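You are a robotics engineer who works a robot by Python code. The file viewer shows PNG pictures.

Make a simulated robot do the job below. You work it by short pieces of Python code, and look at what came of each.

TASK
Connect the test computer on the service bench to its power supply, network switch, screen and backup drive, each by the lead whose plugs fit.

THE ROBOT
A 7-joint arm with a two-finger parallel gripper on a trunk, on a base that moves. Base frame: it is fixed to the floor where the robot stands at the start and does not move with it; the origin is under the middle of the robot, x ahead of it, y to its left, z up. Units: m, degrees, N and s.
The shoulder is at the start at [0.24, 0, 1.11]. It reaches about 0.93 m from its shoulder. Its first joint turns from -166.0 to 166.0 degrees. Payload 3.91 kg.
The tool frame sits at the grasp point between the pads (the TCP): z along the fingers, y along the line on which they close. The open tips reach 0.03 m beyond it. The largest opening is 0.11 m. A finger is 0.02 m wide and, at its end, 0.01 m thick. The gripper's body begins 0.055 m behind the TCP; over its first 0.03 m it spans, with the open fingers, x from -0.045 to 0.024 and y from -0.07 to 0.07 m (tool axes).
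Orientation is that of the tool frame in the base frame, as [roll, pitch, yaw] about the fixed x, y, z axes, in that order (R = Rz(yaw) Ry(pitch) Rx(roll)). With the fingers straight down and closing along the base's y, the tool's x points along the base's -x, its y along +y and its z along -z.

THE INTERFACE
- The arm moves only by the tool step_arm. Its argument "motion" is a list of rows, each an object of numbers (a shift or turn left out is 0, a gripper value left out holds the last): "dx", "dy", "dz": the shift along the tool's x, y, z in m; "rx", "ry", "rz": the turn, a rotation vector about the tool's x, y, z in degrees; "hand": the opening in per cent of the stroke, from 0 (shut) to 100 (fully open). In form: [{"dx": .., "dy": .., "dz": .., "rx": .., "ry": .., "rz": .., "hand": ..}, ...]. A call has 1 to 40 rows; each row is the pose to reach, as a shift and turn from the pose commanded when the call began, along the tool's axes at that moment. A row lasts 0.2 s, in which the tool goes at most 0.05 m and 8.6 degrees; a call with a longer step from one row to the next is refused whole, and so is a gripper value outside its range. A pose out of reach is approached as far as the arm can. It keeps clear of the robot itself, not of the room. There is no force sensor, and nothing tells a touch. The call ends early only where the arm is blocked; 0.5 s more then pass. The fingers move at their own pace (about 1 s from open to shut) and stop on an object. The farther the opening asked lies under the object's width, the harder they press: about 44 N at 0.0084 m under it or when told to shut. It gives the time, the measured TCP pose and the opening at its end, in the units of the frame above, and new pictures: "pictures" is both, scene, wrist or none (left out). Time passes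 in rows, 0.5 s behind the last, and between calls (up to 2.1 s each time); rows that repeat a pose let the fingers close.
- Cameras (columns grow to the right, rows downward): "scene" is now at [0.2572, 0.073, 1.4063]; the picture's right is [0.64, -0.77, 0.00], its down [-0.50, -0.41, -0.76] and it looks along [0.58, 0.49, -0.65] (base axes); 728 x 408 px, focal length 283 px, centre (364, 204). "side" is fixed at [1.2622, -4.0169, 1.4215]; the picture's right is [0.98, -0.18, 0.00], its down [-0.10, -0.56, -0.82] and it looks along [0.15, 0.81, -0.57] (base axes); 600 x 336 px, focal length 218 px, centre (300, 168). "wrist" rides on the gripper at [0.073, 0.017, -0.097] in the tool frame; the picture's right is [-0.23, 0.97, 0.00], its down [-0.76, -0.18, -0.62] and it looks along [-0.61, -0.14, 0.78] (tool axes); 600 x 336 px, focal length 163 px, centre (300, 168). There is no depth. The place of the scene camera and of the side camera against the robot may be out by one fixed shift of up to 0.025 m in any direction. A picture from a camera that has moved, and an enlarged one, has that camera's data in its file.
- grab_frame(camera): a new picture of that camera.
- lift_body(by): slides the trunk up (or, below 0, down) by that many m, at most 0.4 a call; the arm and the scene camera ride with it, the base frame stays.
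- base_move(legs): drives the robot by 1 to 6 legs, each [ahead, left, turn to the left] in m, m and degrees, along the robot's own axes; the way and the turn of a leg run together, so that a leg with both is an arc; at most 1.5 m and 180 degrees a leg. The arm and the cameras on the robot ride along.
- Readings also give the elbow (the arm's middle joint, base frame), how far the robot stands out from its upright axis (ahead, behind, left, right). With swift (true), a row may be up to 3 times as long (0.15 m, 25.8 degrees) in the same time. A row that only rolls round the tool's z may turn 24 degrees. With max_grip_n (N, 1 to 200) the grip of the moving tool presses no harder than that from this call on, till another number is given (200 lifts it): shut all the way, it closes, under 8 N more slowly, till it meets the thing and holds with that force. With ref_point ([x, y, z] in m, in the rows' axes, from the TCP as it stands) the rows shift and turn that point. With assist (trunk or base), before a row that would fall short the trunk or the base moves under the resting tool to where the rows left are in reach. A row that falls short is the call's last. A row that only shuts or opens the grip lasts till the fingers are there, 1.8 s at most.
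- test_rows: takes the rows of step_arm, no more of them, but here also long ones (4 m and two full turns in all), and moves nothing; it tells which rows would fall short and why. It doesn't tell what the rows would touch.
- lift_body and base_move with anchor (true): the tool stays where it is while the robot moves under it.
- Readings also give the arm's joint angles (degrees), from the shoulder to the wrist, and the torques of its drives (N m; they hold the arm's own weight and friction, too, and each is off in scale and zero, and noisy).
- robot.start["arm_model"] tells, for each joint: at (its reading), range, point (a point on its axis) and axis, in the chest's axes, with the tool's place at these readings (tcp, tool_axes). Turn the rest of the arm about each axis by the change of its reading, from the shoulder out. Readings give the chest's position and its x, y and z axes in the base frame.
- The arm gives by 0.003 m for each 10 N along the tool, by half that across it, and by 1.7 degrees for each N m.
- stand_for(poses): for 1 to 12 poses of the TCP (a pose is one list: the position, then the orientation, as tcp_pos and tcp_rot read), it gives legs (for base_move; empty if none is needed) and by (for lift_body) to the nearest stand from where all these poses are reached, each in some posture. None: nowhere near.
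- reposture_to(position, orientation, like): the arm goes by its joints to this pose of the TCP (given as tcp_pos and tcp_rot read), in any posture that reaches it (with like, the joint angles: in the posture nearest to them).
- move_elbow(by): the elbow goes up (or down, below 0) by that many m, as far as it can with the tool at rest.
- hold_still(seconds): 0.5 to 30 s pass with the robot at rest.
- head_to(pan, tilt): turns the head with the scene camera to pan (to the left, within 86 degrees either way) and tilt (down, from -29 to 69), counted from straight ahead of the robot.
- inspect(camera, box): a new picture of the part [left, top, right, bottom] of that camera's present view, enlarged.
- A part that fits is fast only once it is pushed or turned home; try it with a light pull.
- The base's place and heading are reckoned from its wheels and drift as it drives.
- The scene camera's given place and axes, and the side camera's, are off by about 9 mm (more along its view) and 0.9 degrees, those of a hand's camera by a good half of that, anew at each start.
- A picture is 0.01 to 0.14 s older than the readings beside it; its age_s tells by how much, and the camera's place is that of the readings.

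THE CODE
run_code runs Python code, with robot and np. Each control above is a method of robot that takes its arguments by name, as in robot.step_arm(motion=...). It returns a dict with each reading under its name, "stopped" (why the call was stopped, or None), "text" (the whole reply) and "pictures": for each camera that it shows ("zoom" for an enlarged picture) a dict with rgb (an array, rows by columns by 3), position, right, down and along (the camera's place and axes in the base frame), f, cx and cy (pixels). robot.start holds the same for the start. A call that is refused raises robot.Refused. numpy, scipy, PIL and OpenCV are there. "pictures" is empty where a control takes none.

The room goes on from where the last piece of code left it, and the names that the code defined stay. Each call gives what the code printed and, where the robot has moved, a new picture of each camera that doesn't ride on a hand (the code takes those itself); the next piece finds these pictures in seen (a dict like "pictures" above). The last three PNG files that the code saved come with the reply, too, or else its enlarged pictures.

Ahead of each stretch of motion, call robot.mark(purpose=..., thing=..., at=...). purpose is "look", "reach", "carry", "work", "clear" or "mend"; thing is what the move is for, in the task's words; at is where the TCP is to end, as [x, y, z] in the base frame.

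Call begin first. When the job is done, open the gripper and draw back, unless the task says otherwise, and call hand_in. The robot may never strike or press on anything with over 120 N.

Request:
begin()

```text
The code runs in /workdir/runs/start0.
t: 0.0
tcp_pos: [0.6429, -0.106, 1.1617]
tcp_rot: [-180.0, 0.1, -179.9]
grip_width: 0.11
joint angles: [69.2, 102.9, -60.1, 106.2, -67.5, 113.9, -134.7]
joint torques: [0.45, 15.36, 7.9, -1.67, 0.1, 0.06, 0.02]
elbow: [0.3937, -0.3138, 1.2073]
trunk travel left (down, up): [-0.625, 0.058]
robot x, y, heading: [0.0005, -0.0009, 0.0]
stands out: [0.694, 0.34, 0.34, 0.38]
chest position: [0.1408, 0.0004, 1.1094]
chest axes: [[1.0, 0.0, 0.0], [0.0, 1.0, 0.0], [0.0, 0.0, 1.0]]
head pan, tilt: [39.9, 40.3]
at 0 s; pictures: scene, side
```

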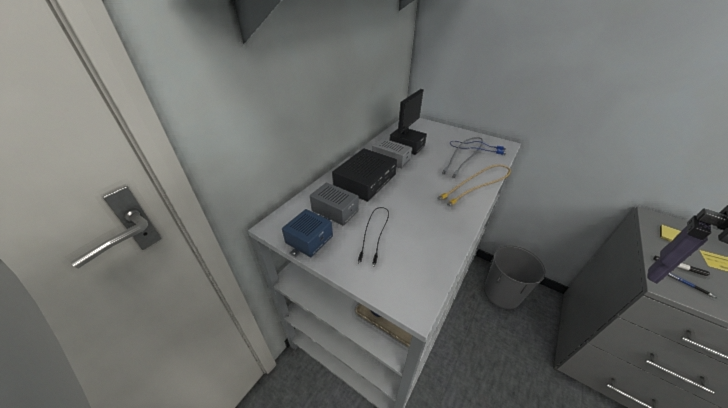

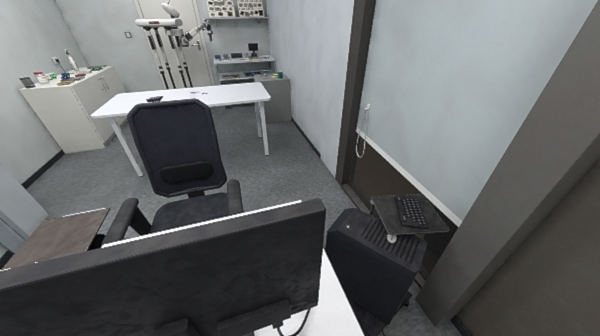

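```python
import json
from PIL import Image
print(robot.start.keys())
print(robot.start['arm_model'])
for k,v in robot.start['pictures'].items():
    print(k,{a:b for a,b in v.items() if a!='rgb'})
r=robot.inspect(camera='scene',box=[240,80,540,290])
print(r['text'])
z=r['pictures']['zoom']; print(z['rgb'].shape,{a:b for a,b in z.items() if a!='rgb'})
r=robot.inspect(camera='side',box=[120,0,320,112])
```

```text
dict_keys(['stopped', 'text', 't', 'tcp_pos', 'tcp_rot', 'grip_width', 'joint angles', 'joint torques', 'elbow', 'trunk travel left (down, up)', 'robot x, y, heading', 'stands out', 'chest position', 'chest axes', 'head pan, tilt', 'pictures', 'arm_model'])
{'at': [69.19, 102.89, -60.06, 106.23, -67.49, 113.85, -134.69], 'range': [[-164.0, 164.0], [-66.0, 124.0], [-147.0, 147.0], [2.0, 147.0], [-164.0, 164.0], [-115.0, 115.0], [-172.0, 172.0]], 'point': [[0.1, 0.0, 0.1], [0.1, 0.0, 0.0], [0.1374, -0.0984, 0.0241], [0.2519, -0.3135, 0.0975], [0.3453, -0.2654, 0.1564], [0.5026, -0.1062, 0.2555], [0.5027, -0.1062, 0.1855]], 'axis': [[0.0, 0.0, -1.0], [-0.9348, -0.3553, 0.0], [0.3463, -0.9112, 0.223], [-0.5352, 0.0033, 0.8447], [0.6429, 0.6502, 0.4048], [-0.7111, 0.7031, 0.0], [0.0004, 0.0003, -1.0]], 'slides': [False, False, False, False, False, False, False], 'tcp': [0.5027, -0.1062, 0.0505], 'tool_axes': [[-1.0, -0.0003, -0.0004], [-0.0003, 1.0, 0.0003], [0.0004, 0.0003, -1.0]]}
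scene {'position': array([0.2572, 0.073 , 1.4063]), 'right': array([ 0.6421, -0.7666,  0.    ]), 'down': array([-0.4955, -0.415 , -0.763 ]), 'along': array([ 0.585 ,  0.49  , -0.6463]), 'f': 283.1, 'cx': 364.0, 'cy': 204.0, 'age_s': 0.044}
wrist {'position': array([ 0.5687, -0.0891,  1.2576]), 'right': array([2.264e-01, 9.740e-01, 1.000e-04]), 'down': array([ 0.7608, -0.1768,  0.6244]), 'along': array([ 0.6082, -0.1413, -0.7811]), 'f': 162.6, 'cx': 300.0, 'cy': 168.0, 'age_s': 0.033}
side {'position': array([ 1.2622, -4.0169,  1.4215]), 'right': array([ 0.9836, -0.1803,  0.    ]), 'down': array([-0.1032, -0.5631, -0.8199]), 'along': array([ 0.1479,  0.8065, -0.5725]), 'f': 217.8, 'cx': 300.0, 'cy': 168.0, 'age_s': 0.035}
1.94 times; it has an f, cx and cy of its own
(408, 728, 3) {'position': array([0.2572, 0.073 , 1.4063]), 'right': array([ 0.6421, -0.7666,  0.    ]), 'down': array([-0.4955, -0.415 , -0.763 ]), 'along': array([ 0.585 ,  0.49  , -0.6463]), 'f': 550.1, 'cx': 313.5, 'cy': 240.9, 'age_s': 0.044}
at 0 s; pictures: 002_zoom.png, 003_zoom.png
```

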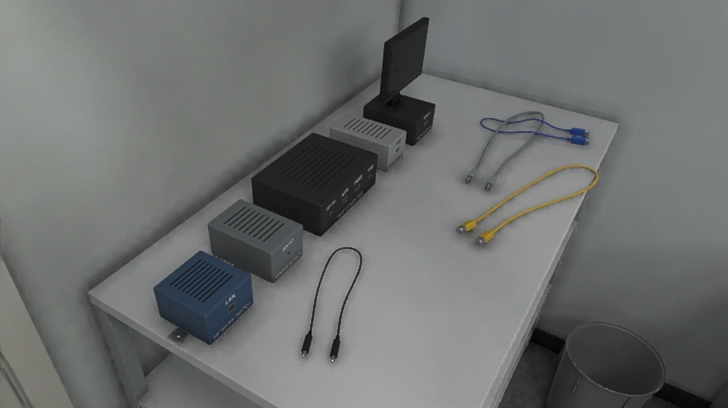

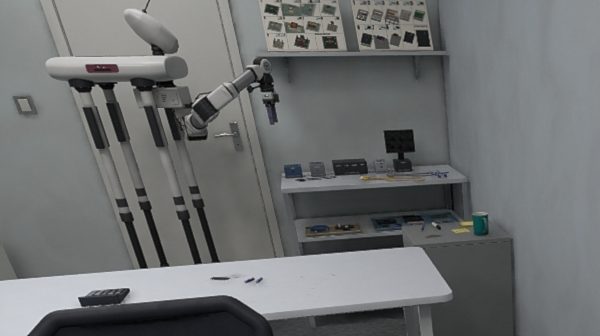

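```python
def zoom(cam,box,name):
    r=robot.inspect(camera=cam,box=box)
    z=r['pictures']['zoom']
    Image.fromarray(z['rgb']).save(name)
    return z
Z1=zoom('scene',[275,195,396,263],'z1.png')
Z2=zoom('scene',[325,130,446,198],'z2.png')
Z3=zoom('scene',[415,130,536,215],'z3.png')
```

```text
at 0 s; pictures: z1.png, z2.png, z3.png
```

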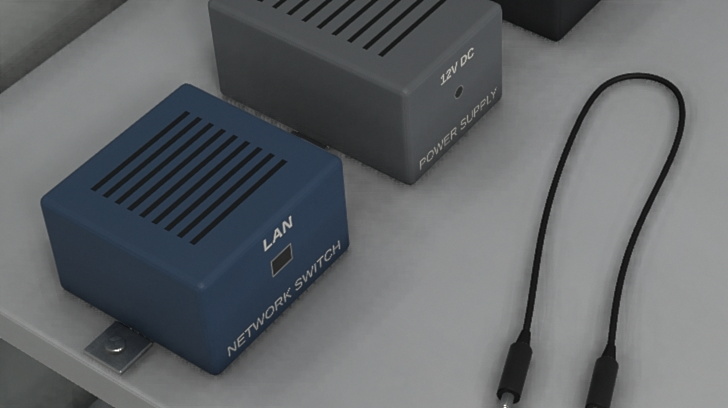

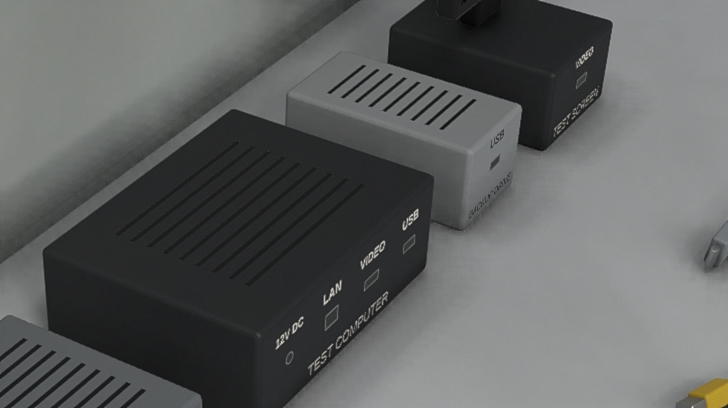

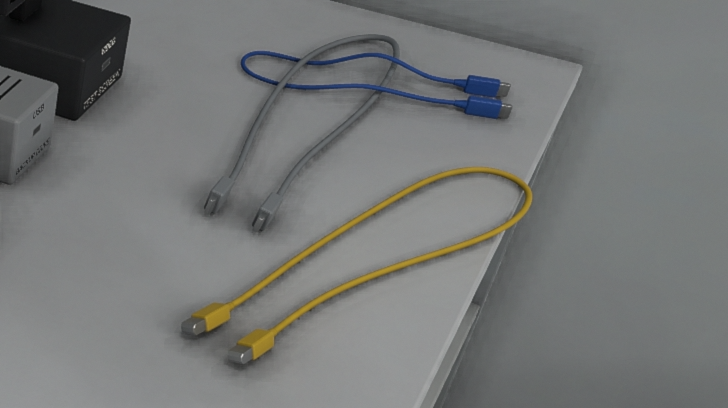

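```python
def ray(c,u,v):
    d=np.array(c['along'])+np.array(c['right'])*(u-c['cx'])/c['f']+np.array(c['down'])*(v-c['cy'])/c['f']
    return np.array(c['position']),d/np.linalg.norm(d)
def onz(c,u,v,z):
    p,d=ray(c,u,v); return p+d*(z-p[2])/d[2]
def tri(obs):
    A=np.zeros((3,3));b=np.zeros(3)
    for c,u,v in obs:
        p,d=ray(c,u,v);M=np.eye(3)-np.outer(d,d);A+=M;b+=M@p
    X=np.linalg.solve(A,b)
    return X,[float(np.linalg.norm(np.cross(X-ray(c,u,v)[0],ray(c,u,v)[1]))) for c,u,v in obs]
def proj(c,X):
    d=np.array(X)-np.array(c['position']);z=d@np.array(c['along'])
    return np.array([c['cx']+c['f']*(d@np.array(c['right']))/z,c['cy']+c['f']*(d@np.array(c['down']))/z])
S0=robot.start['pictures']['scene']
ZS=zoom('side',[200,40,300,96],'z1.png')
Z4=zoom('scene',[425,160,485,210],'z2.png')
Z5=zoom('scene',[345,240,395,275],'z3.png')
```

```text
at 0 s; pictures: z1.png, z2.png, z3.png
```

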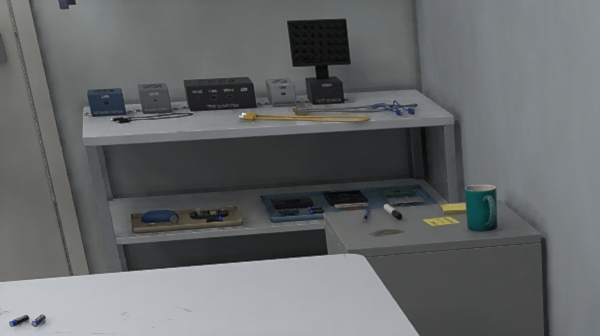

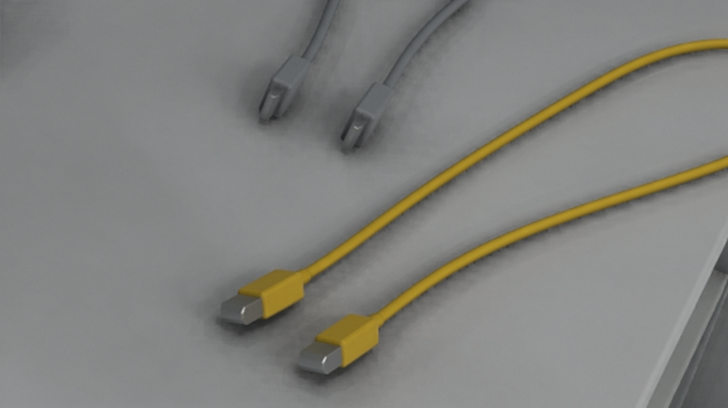

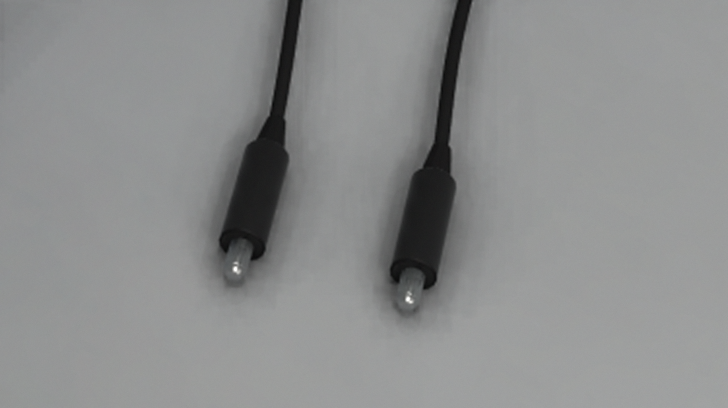

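```python
np.set_printoptions(precision=4,suppress=True,linewidth=150)
print('back-left',tri([(S0,249,230),(ZS,83,108)]))
print('front-left',tri([(S0,425,339),(ZS,83,138)]))
print('front-right',tri([(S0,521,143),(ZS,454,117)]))
print('cab',tri([(S0,638,207),(ZS,505,204)]),tri([(S0,646,293),(ZS,323,211)]))
for z in (0.75,0.8,0.85):
    print(z,[onz(S0,u,v,z) for u,v in [(249,230),(425,339),(521,143),(420,118)]])
W0=robot.start['pictures']['wrist']
Image.fromarray(W0['rgb']).resize((1200,672)).save('z1.png')
```

```text
back-left (array([0.4948, 0.738 , 0.777 ]), [0.0070569733739213065, 0.007056973373921307])
front-left (array([0.5646, 0.1531, 0.7765]), [0.0034120592673960886, 0.003412059267396174])
front-right (array([1.6085, 0.272 , 0.7852]), [0.00036439910218391357, 0.00036439910218397694])
cab (array([ 1.6893, -0.2308,  0.6351]), [0.007957908158510088, 0.007957908158509832]) (array([ 1.1969, -0.2772,  0.6429]), [0.012264749013465095, 0.012264749013464941])
0.75 [array([0.5125, 0.7723, 0.75  ]), array([0.5737, 0.1555, 0.75  ]), array([1.6843, 0.2831, 0.75  ]), array([1.6228, 0.8083, 0.75  ])]
0.8 [array([0.493, 0.719, 0.8  ]), array([0.5495, 0.1492, 0.8   ]), array([1.5756, 0.2671, 0.8   ]), array([1.5188, 0.7523, 0.8   ])]
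0.85 [array([0.4736, 0.6657, 0.85  ]), array([0.5254, 0.1429, 0.85  ]), array([1.4668, 0.2511, 0.85  ]), array([1.4148, 0.6963, 0.85  ])]
at 0 s; pictures: z1.png
```

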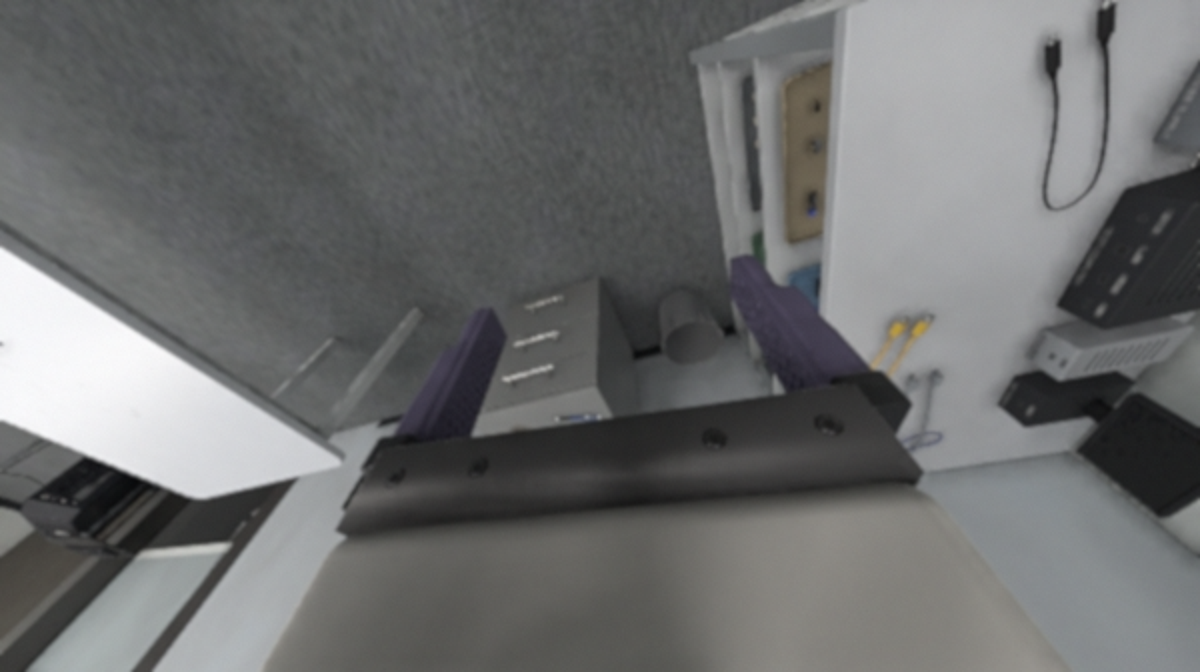

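```python
zb=0.78
print('black',onz(Z5,237,280,zb+.005),onz(Z5,268,145,zb+.005),onz(Z5,408,305,zb+.005),onz(Z5,435,172,zb+.005))
print('yellow',onz(Z4,230,315,zb+.007),onz(Z4,300,280,zb+.007),onz(Z4,310,362,zb+.007),onz(Z4,375,325,zb+.007))
print('grey',onz(Z4,265,115,zb+.007),onz(Z4,300,60,zb+.007),onz(Z4,350,145,zb+.007),onz(Z4,382,88,zb+.007))
print('blue',onz(Z3,510,90,zb+.005),onz(Z3,467,84,zb+.005),onz(Z3,511,111,zb+.005),onz(Z3,467,105,zb+.005))
print('dev bottom',[onz(Z1,u,v,zb) for u,v in [(220,376),(350,250),(412,184),(502,100)]])
print('dev bottom',[onz(Z2,u,v,zb) for u,v in [(425,265),(462,230),(510,185),(543,151),(598,100)]])
Z6=zoom('scene',[470,135,520,165],'z1.png')
Z7=zoom('wrist',[420,140,500,200],'z2.png')
Z8=zoom('side',[130,0,230,100],'z3.png')
```

```text
black [0.6177 0.3923 0.785 ] [0.6532 0.4129 0.785 ] [0.6377 0.3573 0.785 ] [0.6726 0.3768 0.785 ]
yellow [1.0057 0.3631 0.787 ] [1.0466 0.3516 0.787 ] [0.9994 0.3227 0.787 ] [1.039  0.3129 0.787 ]
grey [1.1507 0.4236 0.787 ] [1.2047 0.4333 0.787 ] [1.1538 0.3814 0.787 ] [1.2076 0.3914 0.787 ]
blue [1.5107 0.3062 0.785 ] [1.4965 0.3406 0.785 ] [1.4729 0.2923 0.785 ] [1.4582 0.3265 0.785 ]
dev bottom [array([0.5518, 0.5113, 0.78  ]), array([0.6477, 0.5213, 0.78  ]), array([0.7021, 0.5296, 0.78  ]), array([0.7822, 0.5366, 0.78  ])]
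dev bottom [array([1.0419, 0.5688, 0.78  ]), array([1.0919, 0.5737, 0.78  ]), array([1.1606, 0.5802, 0.78  ]), array([1.2147, 0.5872, 0.78  ]), array([1.3047, 0.5954, 0.78  ])]
at 0 s; pictures: z1.png, z2.png, z3.png
```

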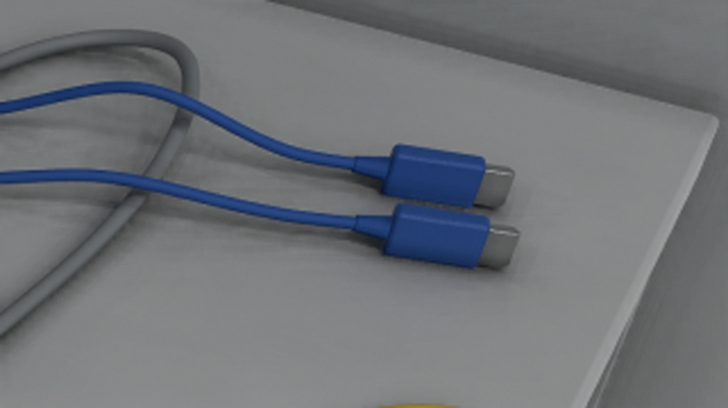

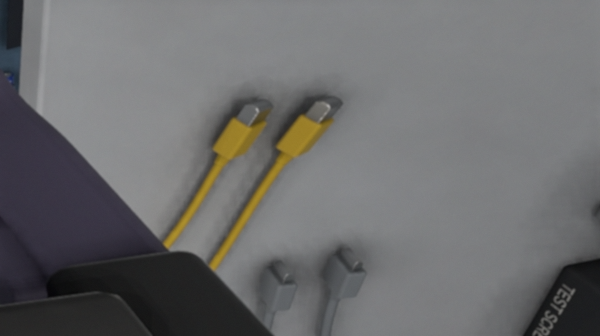

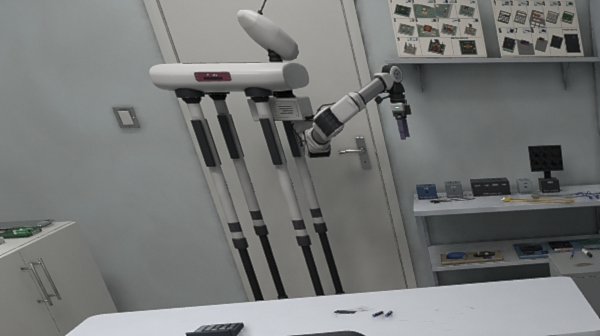

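```python
Z3s=robot.inspect(camera='side',box=[120,0,320,112])['pictures']['zoom']
print('bracket',tri([(S0,245,43),(Z3s,290,82)]),tri([(S0,399,10),(Z3s,417,80)]))
SD=robot.start['pictures']['side']
print('table',onz(SD,262,83,0.73),onz(SD,115,94,0.73))
robot.mark(purpose='look',thing='floor in front of the service bench',at=[0.643,-0.106,1.162])
r=robot.head_to(pan=0,tilt=60)
print(r['text'])
S1=r['pictures']['scene']
```

```text
bracket (array([0.6416, 0.7503, 1.2624]), [0.0067408187021186575, 0.006740818702118877]) (array([1.3823, 0.8348, 1.2631]), [0.0047817563509654, 0.004781756350965708])
table [ 1.3076 -1.1205  0.73  ] [-0.2729 -1.3091  0.73  ]
t: 1.5
tcp_pos: [0.6429, -0.106, 1.1617]
tcp_rot: [-180.0, 0.1, -179.9]
grip_width: 0.11
joint angles: [69.2, 102.9, -60.1, 106.2, -67.5, 113.9, -134.7]
joint torques: [0.3, 15.25, 8.01, -1.77, 0.12, 0.08, -0.01]
elbow: [0.3937, -0.3138, 1.2073]
trunk travel left (down, up): [-0.625, 0.058]
robot x, y, heading: [0.0005, -0.0009, 0.0]
stands out: [0.694, 0.34, 0.34, 0.38]
chest position: [0.1408, 0.0004, 1.1094]
chest axes: [[1.0, 0.0, 0.0], [0.0, 1.0, 0.0], [0.0, 0.0, 1.0]]
head pan, tilt: [0.0, 60.0]
at 1 s; pictures: scene, side, 013_zoom.png
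```

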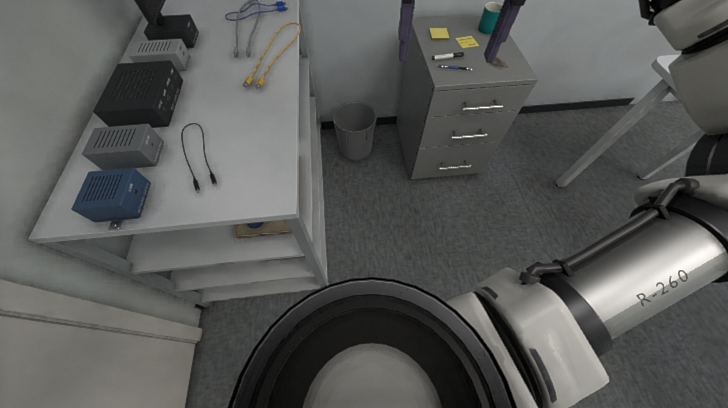

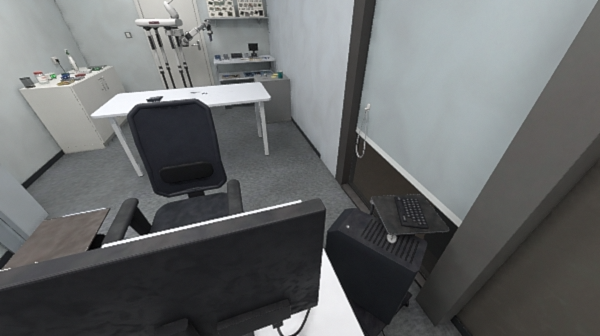

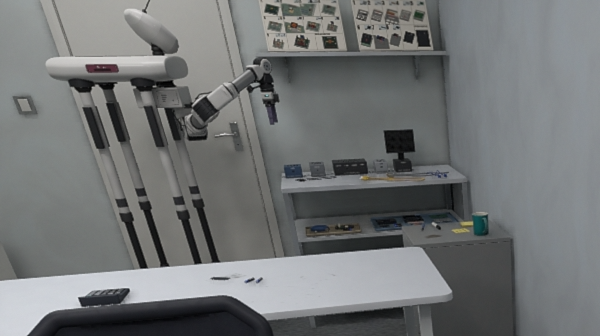

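```python
from scipy.spatial.transform import Rotation as Rot
from scipy.optimize import least_squares
print({a:b for a,b in S1.items() if a!='rgb'})
pts={'benchFLtop':onz(S1,298,214,.78),'benchBLtop':onz(S1,29,238,.78),'benchFmid':onz(S1,299,60,.78),'benchFtop':onz(S1,299,2,.78),'legFL':onz(S1,328,283,0),
'cabBL':onz(S1,411,180,0),'cabBR':onz(S1,481,174,0),'cabTL':onz(S1,434,87,.64),'cabTR':onz(S1,537,80,.64),'handle':onz(S1,463,108,.53),'tableleg':onz(S1,559,186,0)}
th=np.radians(6.5);O=np.array([.565,.153])
def b2(p): d=np.array(p[:2])-O; return np.array([d[0]*np.cos(th)+d[1]*np.sin(th),-d[0]*np.sin(th)+d[1]*np.cos(th)])
for k,p in pts.items(): print(k,p,b2(p))
AM=robot.start['arm_model']
def fk_chest(q,full=False):
    R=np.eye(3);t=np.zeros(3);P=[]
    for i in range(7):
        a=np.array(AM['axis'][i]);p=np.array(AM['point'][i])
        P.append(R@p+t)
        Ri=Rot.from_rotvec(a/np.linalg.norm(a)*np.radians(q[i]-AM['at'][i])).as_matrix()
        t=R@(p-Ri@p)+t;R=R@Ri
    T=R@np.array(AM['tcp'])+t;Rt=R@np.array(AM['tool_axes']).T
    return (T,Rt,P) if full else (T,Rt)
print(fk_chest(robot.start['joint angles']))
ZA=zoom('scene',[215,0,305,60],'z1.png')
ZB=zoom('scene',[225,30,305,95],'z2.png')
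ZC=zoom('scene',[90,10,230,130],'z3.png')
```

```text
{'position': array([ 0.2556, -0.0001,  1.3717]), 'right': array([-0.0005, -1.    ,  0.    ]), 'down': array([-0.8657,  0.0004, -0.5005]), 'along': array([ 0.5005, -0.0003, -0.8657]), 'f': 283.1, 'cx': 364.0, 'cy': 204.0, 'age_s': 0.031}
benchFLtop [0.5704 0.1559 0.78  ] [0.0057 0.0022]
benchBLtop [0.5094 0.756  0.78  ] [0.013  0.6054]
benchFmid [1.1667 0.2217 0.78  ] [0.6056 0.0002]
benchFtop [1.5567 0.2663 0.78  ] [0.9981 0.0004]
legFL [0.609  0.1731 0.    ] [0.046 0.015]
cabBL [ 1.2117 -0.2773  0.    ] [ 0.5938 -0.5007]
cabBR [ 1.2549 -0.6983  0.    ] [ 0.5891 -0.9239]
cabTL [ 1.2086 -0.2752  0.64  ] [ 0.591  -0.4983]
cabTR [ 1.2509 -0.6923  0.64  ] [ 0.5858 -0.9175]
handle [ 1.2157 -0.4235  0.53  ] [ 0.5813 -0.6465]
tableleg [ 1.1689 -1.1337  0.    ] [ 0.4543 -1.3468]
(array([ 0.5027, -0.1066,  0.0504]), array([[-1.    ,  0.0004, -0.0007],
       [ 0.0004,  1.    , -0.0006],
       [ 0.0007, -0.0006, -1.    ]]))
at 1 s; pictures: z1.png, z2.png, z3.png
```

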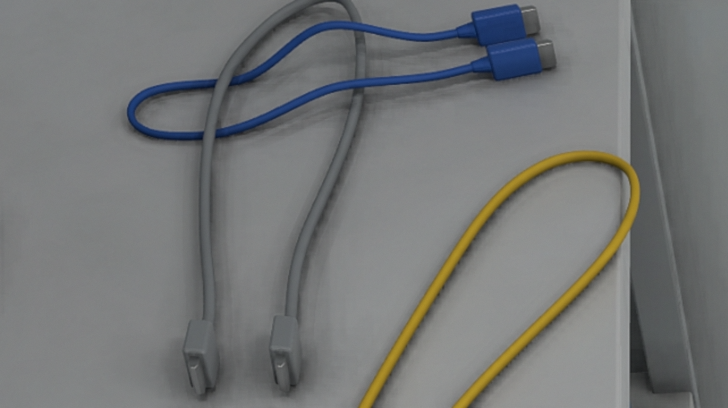

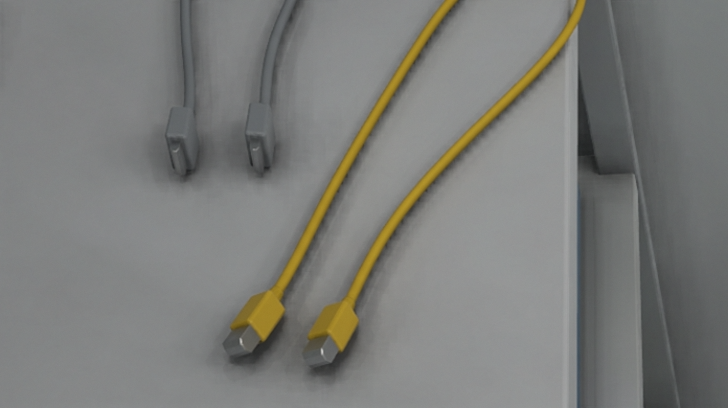

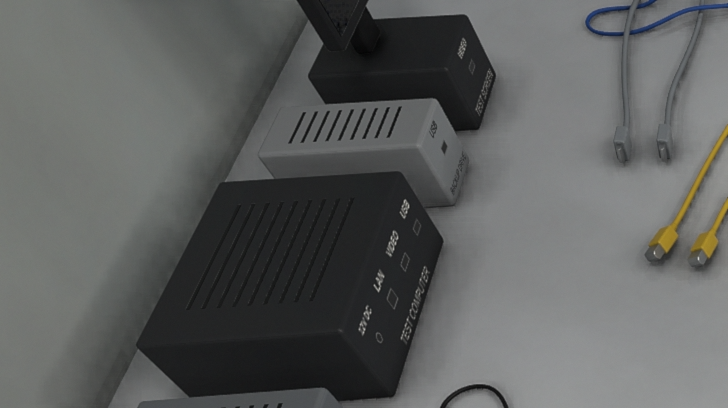

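```python
import cv2
U=np.array([np.cos(th),np.sin(th),0]);V=np.array([-np.sin(th),np.cos(th),0]);Zv=np.array([0,0,1.])
def B(u,v,z): return np.array([O[0],O[1],0])+u*U+v*V+z*Zv
def projN(c,X):
    d=X-np.array(c['position']);z=d@np.array(c['along'])
    return np.stack([c['cx']+c['f']*(d@np.array(c['right']))/z,c['cy']+c['f']*(d@np.array(c['down']))/z],-1)
def rectify(c,P0,e1,e2,w,h,res):
    a,b=np.meshgrid(np.arange(int(w/res))*res,np.arange(int(h/res))*res)
    X=P0+a[...,None]*e1+b[...,None]*e2
    uv=projN(c,X).astype(np.float32)-0.5
    return cv2.remap(c['rgb'],uv[...,0],uv[...,1],cv2.INTER_CUBIC)
for p in [[0.5518,0.5113],[0.6477,0.5213],[0.7021,0.5296],[0.7822,0.5366],[1.0419,0.5688],[1.0919,0.5737],[1.1606,0.5802],[1.2147,0.5872],[1.3047,0.5954]]: print(b2(p))
im=rectify(Z2,B(0.28,0.358,0.87),U,-Zv,0.52,0.1,0.0004)
im2=rectify(ZC,B(0.28,0.36,0.87),U,-Zv,0.52,0.1,0.0004)
im3=rectify(Z1,B(0.0,0.358,0.87),U,-Zv,0.52,0.1,0.0004)
Image.fromarray(np.clip(np.vstack([im,im2,im3])*1.5,0,255).astype(np.uint8)).save('z1.png')
```

```text
[0.0274 0.3575]
[0.1239 0.3566]
[0.1789 0.3587]
[0.2592 0.3565]
[0.5209 0.3591]
[0.5711 0.3583]
[0.6401 0.357 ]
[0.6947 0.3579]
[0.785  0.3558]
at 1 s; pictures: z1.png
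```

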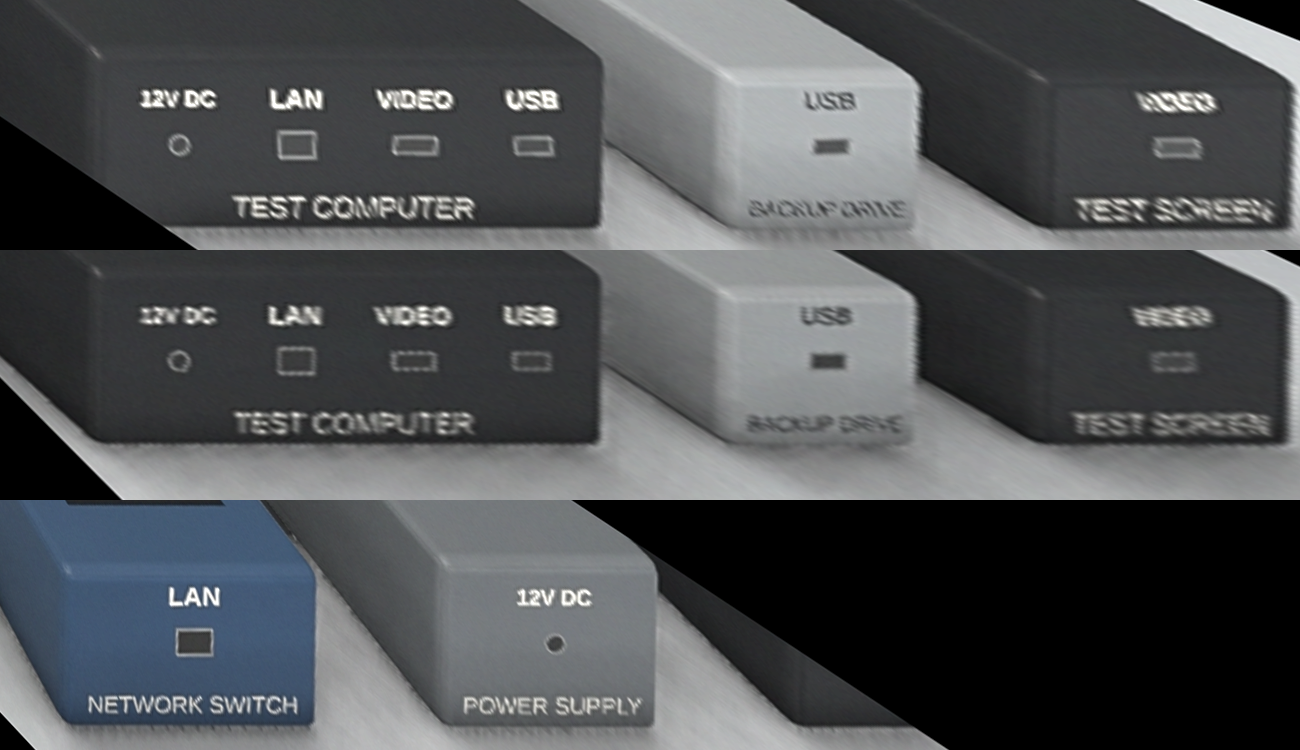

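```python
def Rdown(phi):
    # fingers down, plug tip (tool -x) pointing at azimuth phi (deg, base frame)
    a=np.radians(phi);x=-np.array([np.cos(a),np.sin(a),0]);z=np.array([0,0,-1.]);return np.stack([x,np.cross(z,x),z],1)
def rpy(R): return Rot.from_matrix(R).as_euler('xyz',degrees=True)
def pose(p,R): return [float(x) for x in list(p)+list(rpy(R))]
ins=[pose(B(u,0.335,0.84),Rdown(96.5)) for u in (0.078,0.222,0.352,0.493,0.612,0.75)]
pk=[pose([0.64,0.40,0.81],Rdown(210)),pose([1.03,0.355,0.81],Rdown(165)),pose([1.18,0.43,0.81],Rdown(190)),pose([1.50,0.325,0.81],Rdown(-68))]
for P in (ins,ins+pk[:3],ins+pk,ins[3:5]+pk[3:]):
    try:
        r=robot.stand_for(poses=P);print(r['text'])
    except Exception as e: print(e)
```

```text
legs: [[0.825, -0.225, 0.0], [0.0, 0.0, 60.0]]
by: 0.0
legs: [[0.825, -0.225, 0.0], [0.0, 0.0, 60.0]]
by: 0.0
legs: [[0.825, -0.225, 0.0], [0.0, 0.0, 60.0]]
by: 0.0
legs: [[0.825, -0.225, 0.0], [0.0, 0.0, 60.0]]
by: 0.0
at 1 s; pictures: scene, side
```

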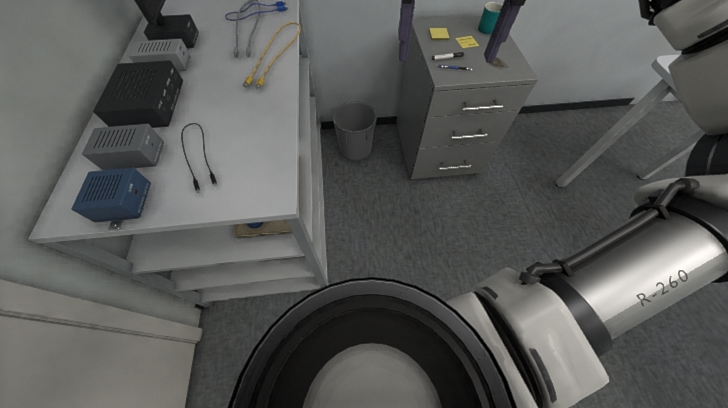

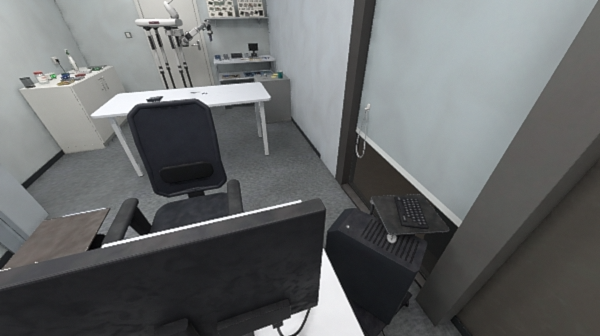

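```python
def twist(p0,h0,p1,h1):
    d=np.array(p1)-np.array(p0);t=np.radians(h1-h0);m=np.radians(h0)+t/2
    k=1 if abs(t)<1e-6 else np.sin(t/2)/(t/2)
    return [float((d[0]*np.cos(m)+d[1]*np.sin(m))/k),float((-d[0]*np.sin(m)+d[1]*np.cos(m))/k),float(h1-h0)]
legs=[twist((0,0),0,(0.47,-0.29),30),twist((0.47,-0.29),30,(0.825,-0.225),60)]
print(legs)
robot.mark(purpose='reach',thing='leads on the service bench',at=[1.238,0.279,1.162])
r=robot.base_move(legs=legs)
print(r['text'])
r=robot.head_to(pan=12,tilt=48)
S2=r['pictures']['scene'];print({a:b for a,b in S2.items() if a!='rgb'})
```

```text
[[0.3832910273669677, -0.4063898110960877, 30.0], [0.30040467612023564, -0.20742227636873412, 30.0]]
t: 7.4
tcp_pos: [1.2281, 0.291, 1.1602]
tcp_rot: [-180.0, -0.1, -119.3]
grip_width: 0.11
joint angles: [69.2, 102.9, -60.1, 106.2, -67.5, 113.9, -134.7]
joint torques: [0.19, 14.93, 8.13, -1.8, 0.12, 0.09, 0.0]
elbow: [1.2875, -0.0307, 1.2065]
trunk travel left (down, up): [-0.625, 0.058]
robot x, y, heading: [0.8195, -0.2163, 60.2]
stands out: [0.694, 0.34, 0.34, 0.38]
chest position: [0.8911, -0.0948, 1.1098]
chest axes: [[0.4904, 0.8715, -0.0002], [-0.8715, 0.4904, 0.0], [0.0001, 0.0002, 1.0]]
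head pan, tilt: [0.0, 60.0]
{'position': array([0.936 , 0.0299, 1.3916]), 'right': array([ 0.9541, -0.2995,  0.    ]), 'down': array([-0.2226, -0.7092, -0.669 ]), 'along': array([ 0.2003,  0.6383, -0.7433]), 'f': 283.1, 'cx': 364.0, 'cy': 204.0, 'age_s': 0.025}
at 9 s; pictures: scene, side
```

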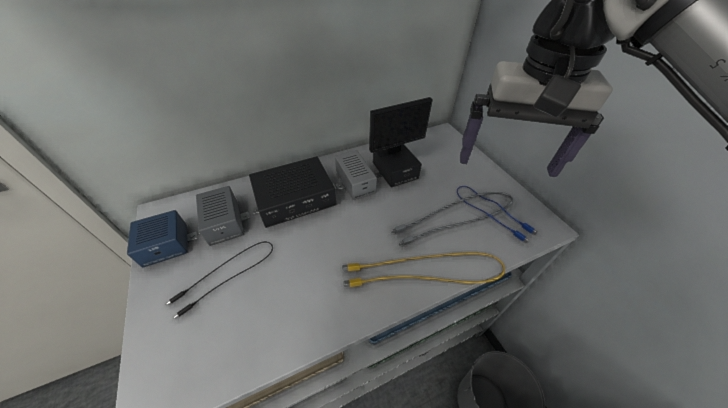

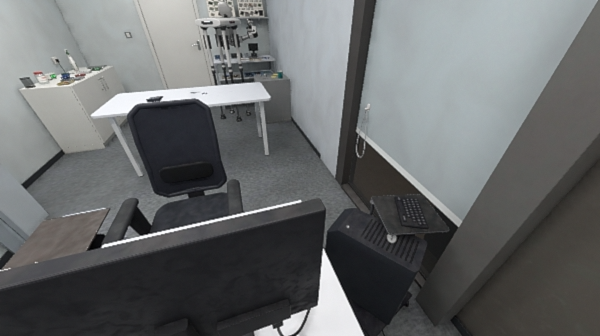

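```python
def zc(cam,u,v,k=6,name=None):
    Wd,Ht=(728,408) if cam=='scene' else (600,336)
    w=Wd/k;h=Ht/k
    l=min(max(u-w/2,0),Wd-w);t=min(max(v-h/2,0),Ht-h)
    z=robot.inspect(camera=cam,box=[float(l),float(t),float(l+w),float(t+h)])['pictures']['zoom']
    if name: Image.fromarray(z['rgb']).save(name)
    return z
def crop(z,box,k,gain=1.0):
    im=z['rgb'][box[1]:box[3],box[0]:box[2]]
    im=cv2.resize(im,None,fx=k,fy=k,interpolation=cv2.INTER_CUBIC)
    return np.clip(im*gain,0,255).astype(np.uint8)
A_y=zc('scene',375,258);A_b=zc('scene',505,220);A_k=zc('scene',200,295)
Image.fromarray(crop(A_y,[120,0,600,408],2,1.5)).save('z1.png')
Image.fromarray(crop(A_b,[250,100,650,408],2.5,1.5)).save('z2.png')
W1=robot.grab_frame(camera='wrist')['pictures']['wrist']
Image.fromarray(W1['rgb']).resize((1200,672)).save('z3.png')
print({a:b for a,b in A_y.items() if a!='rgb'})
```

```text
{'position': array([0.936 , 0.0299, 1.3916]), 'right': array([ 0.9541, -0.2995,  0.    ]), 'down': array([-0.2226, -0.7092, -0.669 ]), 'along': array([ 0.2003,  0.6383, -0.7433]), 'f': 1697.8, 'cx': 298.0, 'cy': -119.8, 'age_s': 0.025}
at 9 s; pictures: z1.png, z2.png, z3.png
```

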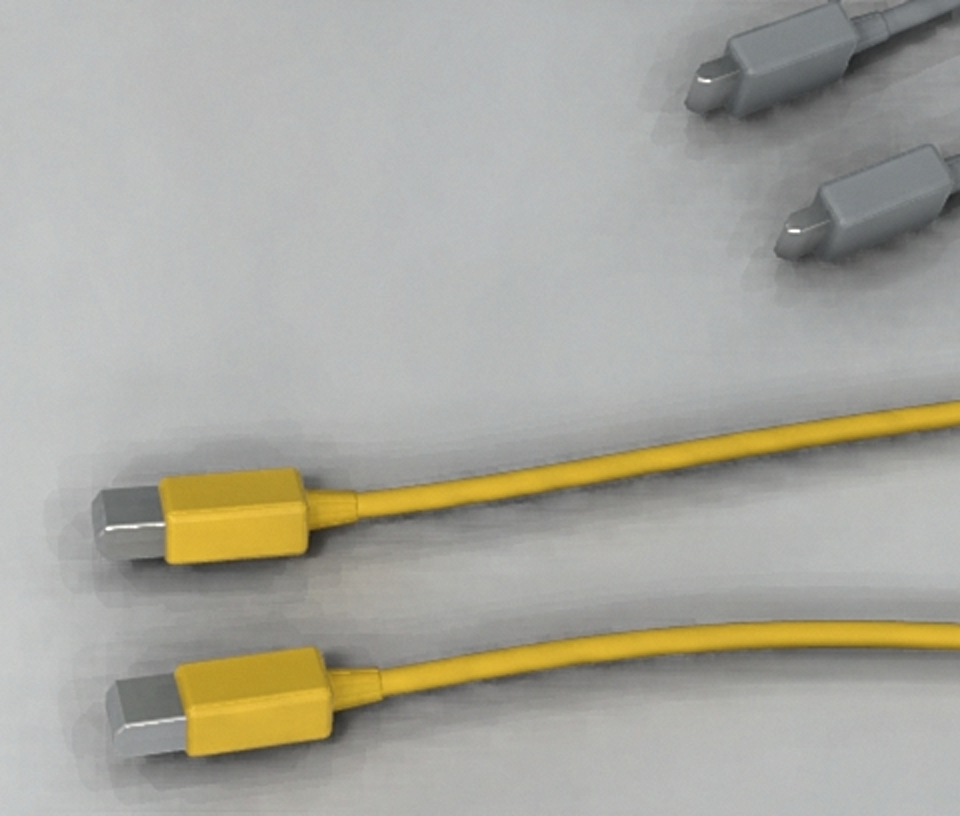

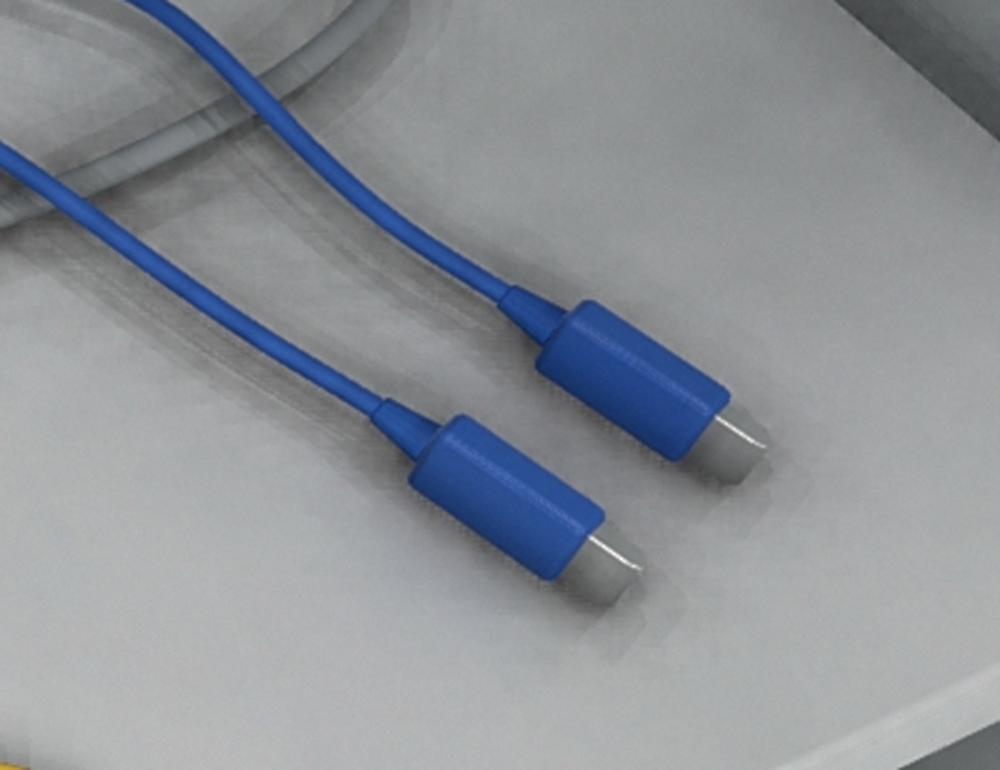

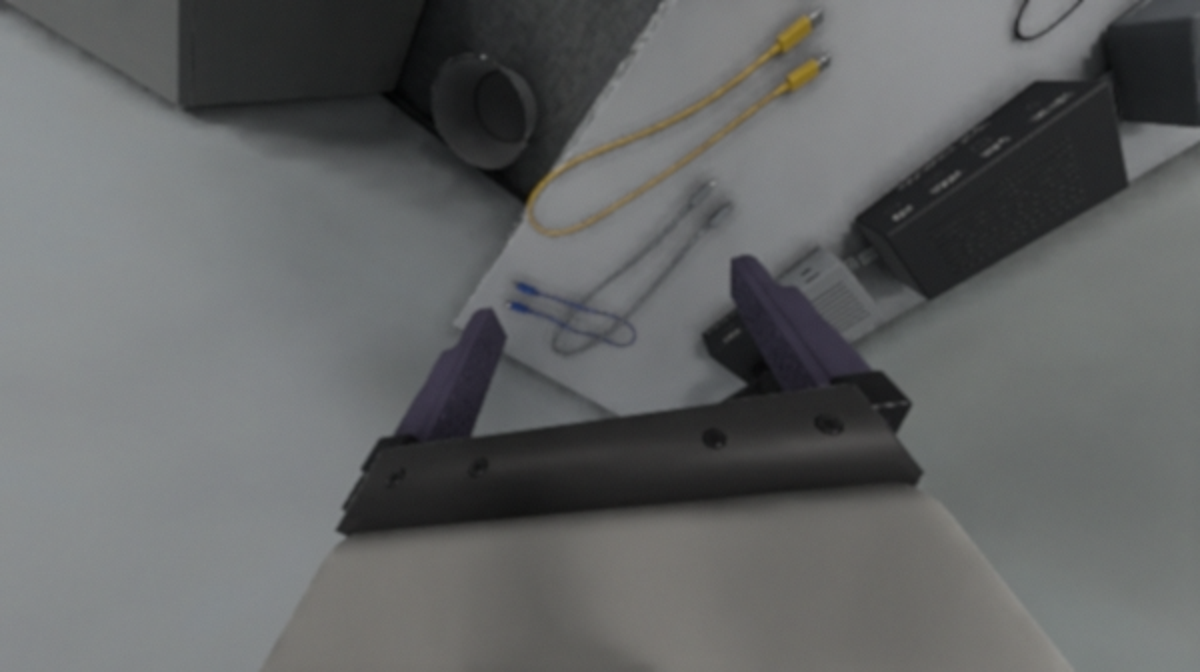

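```python
Wy=zc('wrist',400,28);Wg=zc('wrist',355,100);Wb=zc('wrist',275,150)
Image.fromarray(crop(Wy,[150,0,450,336],3,1.8)).save('z1.png')
Image.fromarray(crop(Wg,[180,60,420,300],4,1.8)).save('z2.png')
Image.fromarray(crop(Wb,[120,80,360,240],4,1.8)).save('z3.png')
print({a:b for a,b in Wy.items() if a!='rgb'})
```

```text
{'position': array([1.1764, 0.2356, 1.2572]), 'right': array([-0.7375,  0.6753,  0.0007]), 'down': array([0.5291, 0.5772, 0.622 ]), 'along': array([ 0.4197,  0.4591, -0.783 ]), 'f': 975.9, 'cx': -300.0, 'cy': 1008.0, 'age_s': 0.047}
at 9 s; pictures: z1.png, z2.png, z3.png
```

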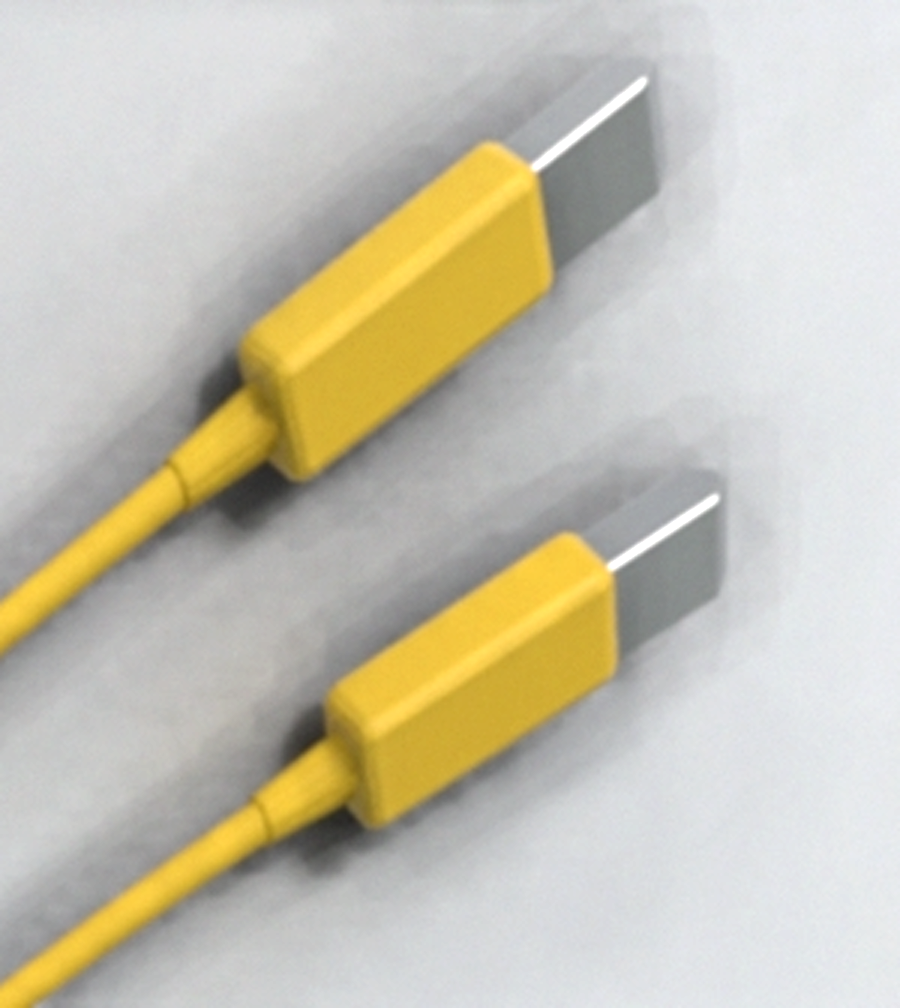

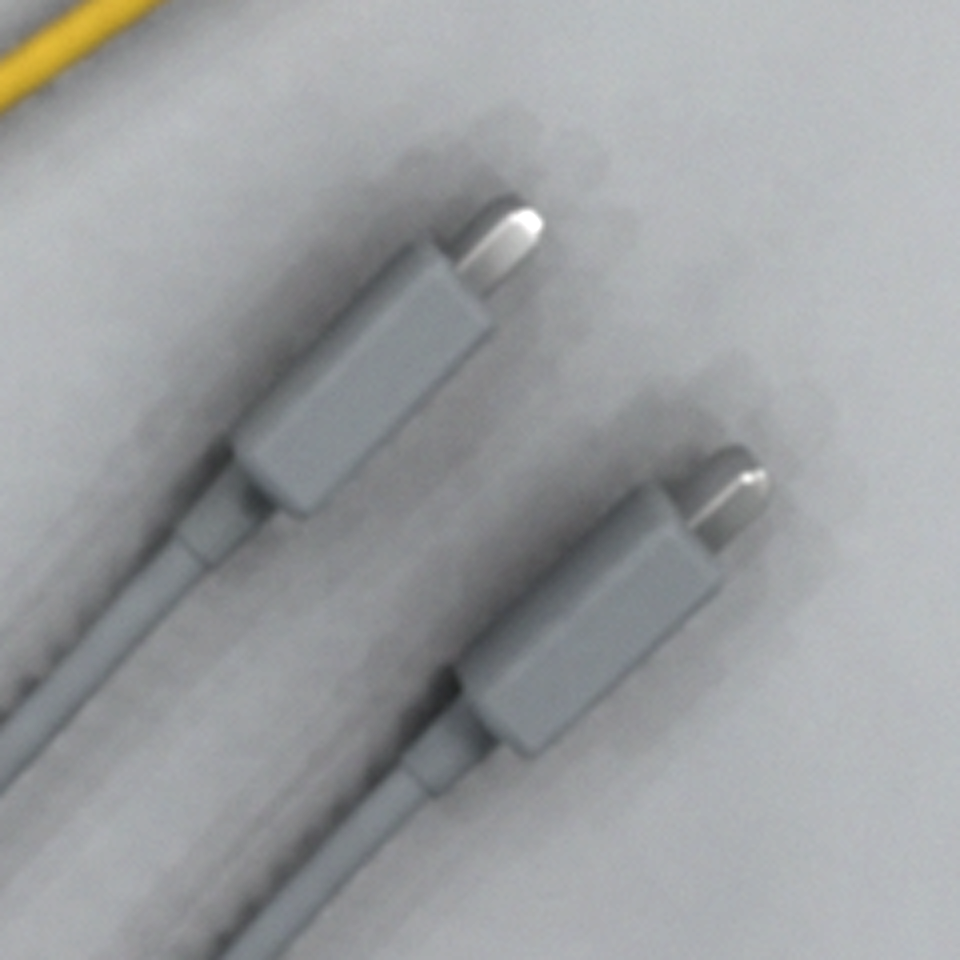

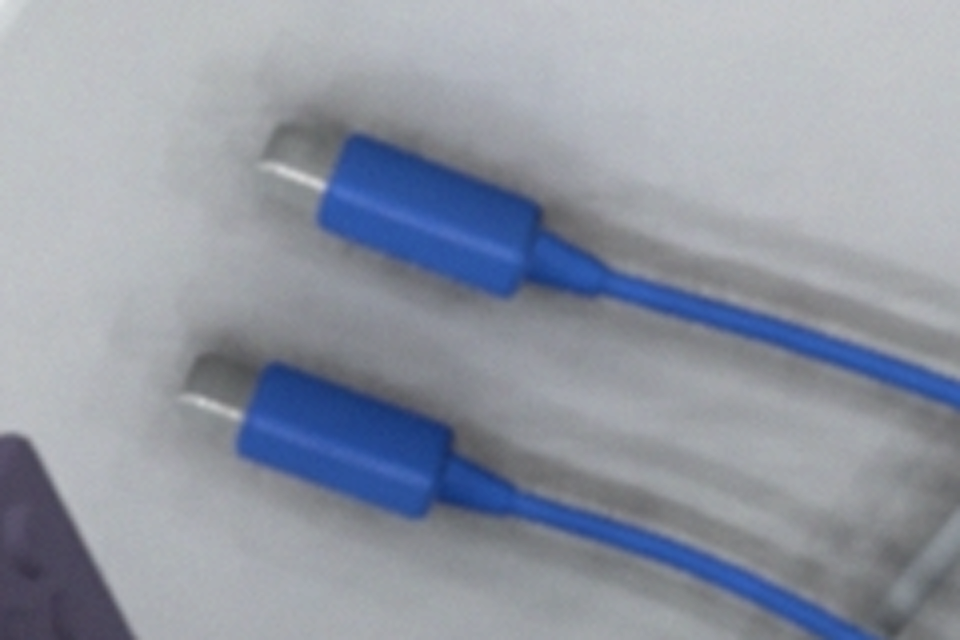

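```python
def Rplug(yaw,pitch,roll): return Rot.from_euler('ZYX',[yaw,pitch,roll],degrees=True).as_matrix()
def fitbox(views,x0):
    # views: list of (cam, [(sx,sy,sz,u,v)]) ; x: yaw,pitch,roll,L,w,h ; per view free xy at z=.788
    def res(x):
        R=Rplug(*x[:3]);out=[]
        for i,(c,ob) in enumerate(views):
            C=np.array([x[6+2*i],x[7+2*i],.788])
            for o in ob: out+=list(proj(c,C+R@(np.array(o[:3])*x[3:6]/2))-np.array(o[3:]))
        return out
    x=list(x0)
    for c,ob in views:
        m=np.mean([o[3:] for o in ob],0);x+=list(onz(c,m[0],m[1],.788)[:2])
    s=least_squares(res,x,x_scale=[10,10,10,.01,.01,.01]+[.01]*(2*len(views)))
    return s.x,np.abs(s.fun).max()
def cv_(L,off,k): return [tuple(o[:3])+(o[3]/k+off[0],o[4]/k+off[1]) for o in L]
# plug y axis = left of the plug (towards -y base for yellow)
y1=cv_([(1,1,-1,570,528),(1,1,1,612,572),(1,-1,1,618,675),(-1,1,-1,327,692),(-1,1,1,372,735),(-1,-1,1,378,833)],(150,0),3)
y2=cv_([(1,1,-1,492,137),(1,1,1,537,172),(1,-1,1,554,290),(-1,1,-1,238,342),(-1,1,1,290,378),(-1,-1,1,302,486)],(150,0),3)
y1s=cv_([(1,1,-1,167,565),(1,1,1,163,514),(1,-1,1,160,477),(-1,1,-1,309,553),(-1,1,1,304,503),(-1,-1,1,300,467)],(120,0),2)
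y2s=cv_([(1,1,-1,189,758),(1,1,1,183,702),(1,-1,1,176,664),(-1,1,-1,333,737),(-1,1,1,328,682),(-1,-1,1,322,647)],(120,0),2)
for v in ([(Wy,y1)],[(Wy,y1),(A_y,y1s)],[(Wy,y2)],[(Wy,y2),(A_y,y2s)]):
    print(fitbox(v,[165,0,0,.03,.012,.015]))
```

```text
(array([172.0175,  -4.6182,  23.9512,   0.0277,   0.0133,   0.0114,   1.007 ,   0.3888]), np.float64(0.8195140770291118))
(array([170.7472,  -3.4921,  24.0864,   0.0281,   0.0128,   0.0118,   1.007 ,   0.3887,   1.0147,   0.3626]), np.float64(1.8428944030504226))
(array([175.4623,  -3.5081,  23.3185,   0.0281,   0.0132,   0.0113,   1.0005,   0.3488]), np.float64(1.3847775717212585))
(array([174.2957,  -4.1055,  23.6758,   0.0282,   0.0124,   0.0123,   1.0005,   0.3485,   1.0075,   0.3232]), np.float64(2.406968682951856))
at 9 s; pictures: none, as the robot has not moved
```

```python
def enh(im,lo=None,hi=None):
    im=im.astype(np.float32)
    lo=np.percentile(im,0.5) if lo is None else lo;hi=np.percentile(im,99.5) if hi is None else hi
    return np.clip((im-lo)/(hi-lo)*255,0,255).astype(np.uint8)
A_g=zc('scene',410,235)
Image.fromarray(enh(crop(A_g,[230,130,430,290],5))).save('z1.png')
Image.fromarray(enh(crop(ZA,[160,290,320,408],7))).save('z2.png')
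Image.fromarray(enh(crop(ZA,[440,0,580,100],7))).save('z3.png')
```

```text
at 9 s; pictures: z1.png, z2.png, z3.png
```

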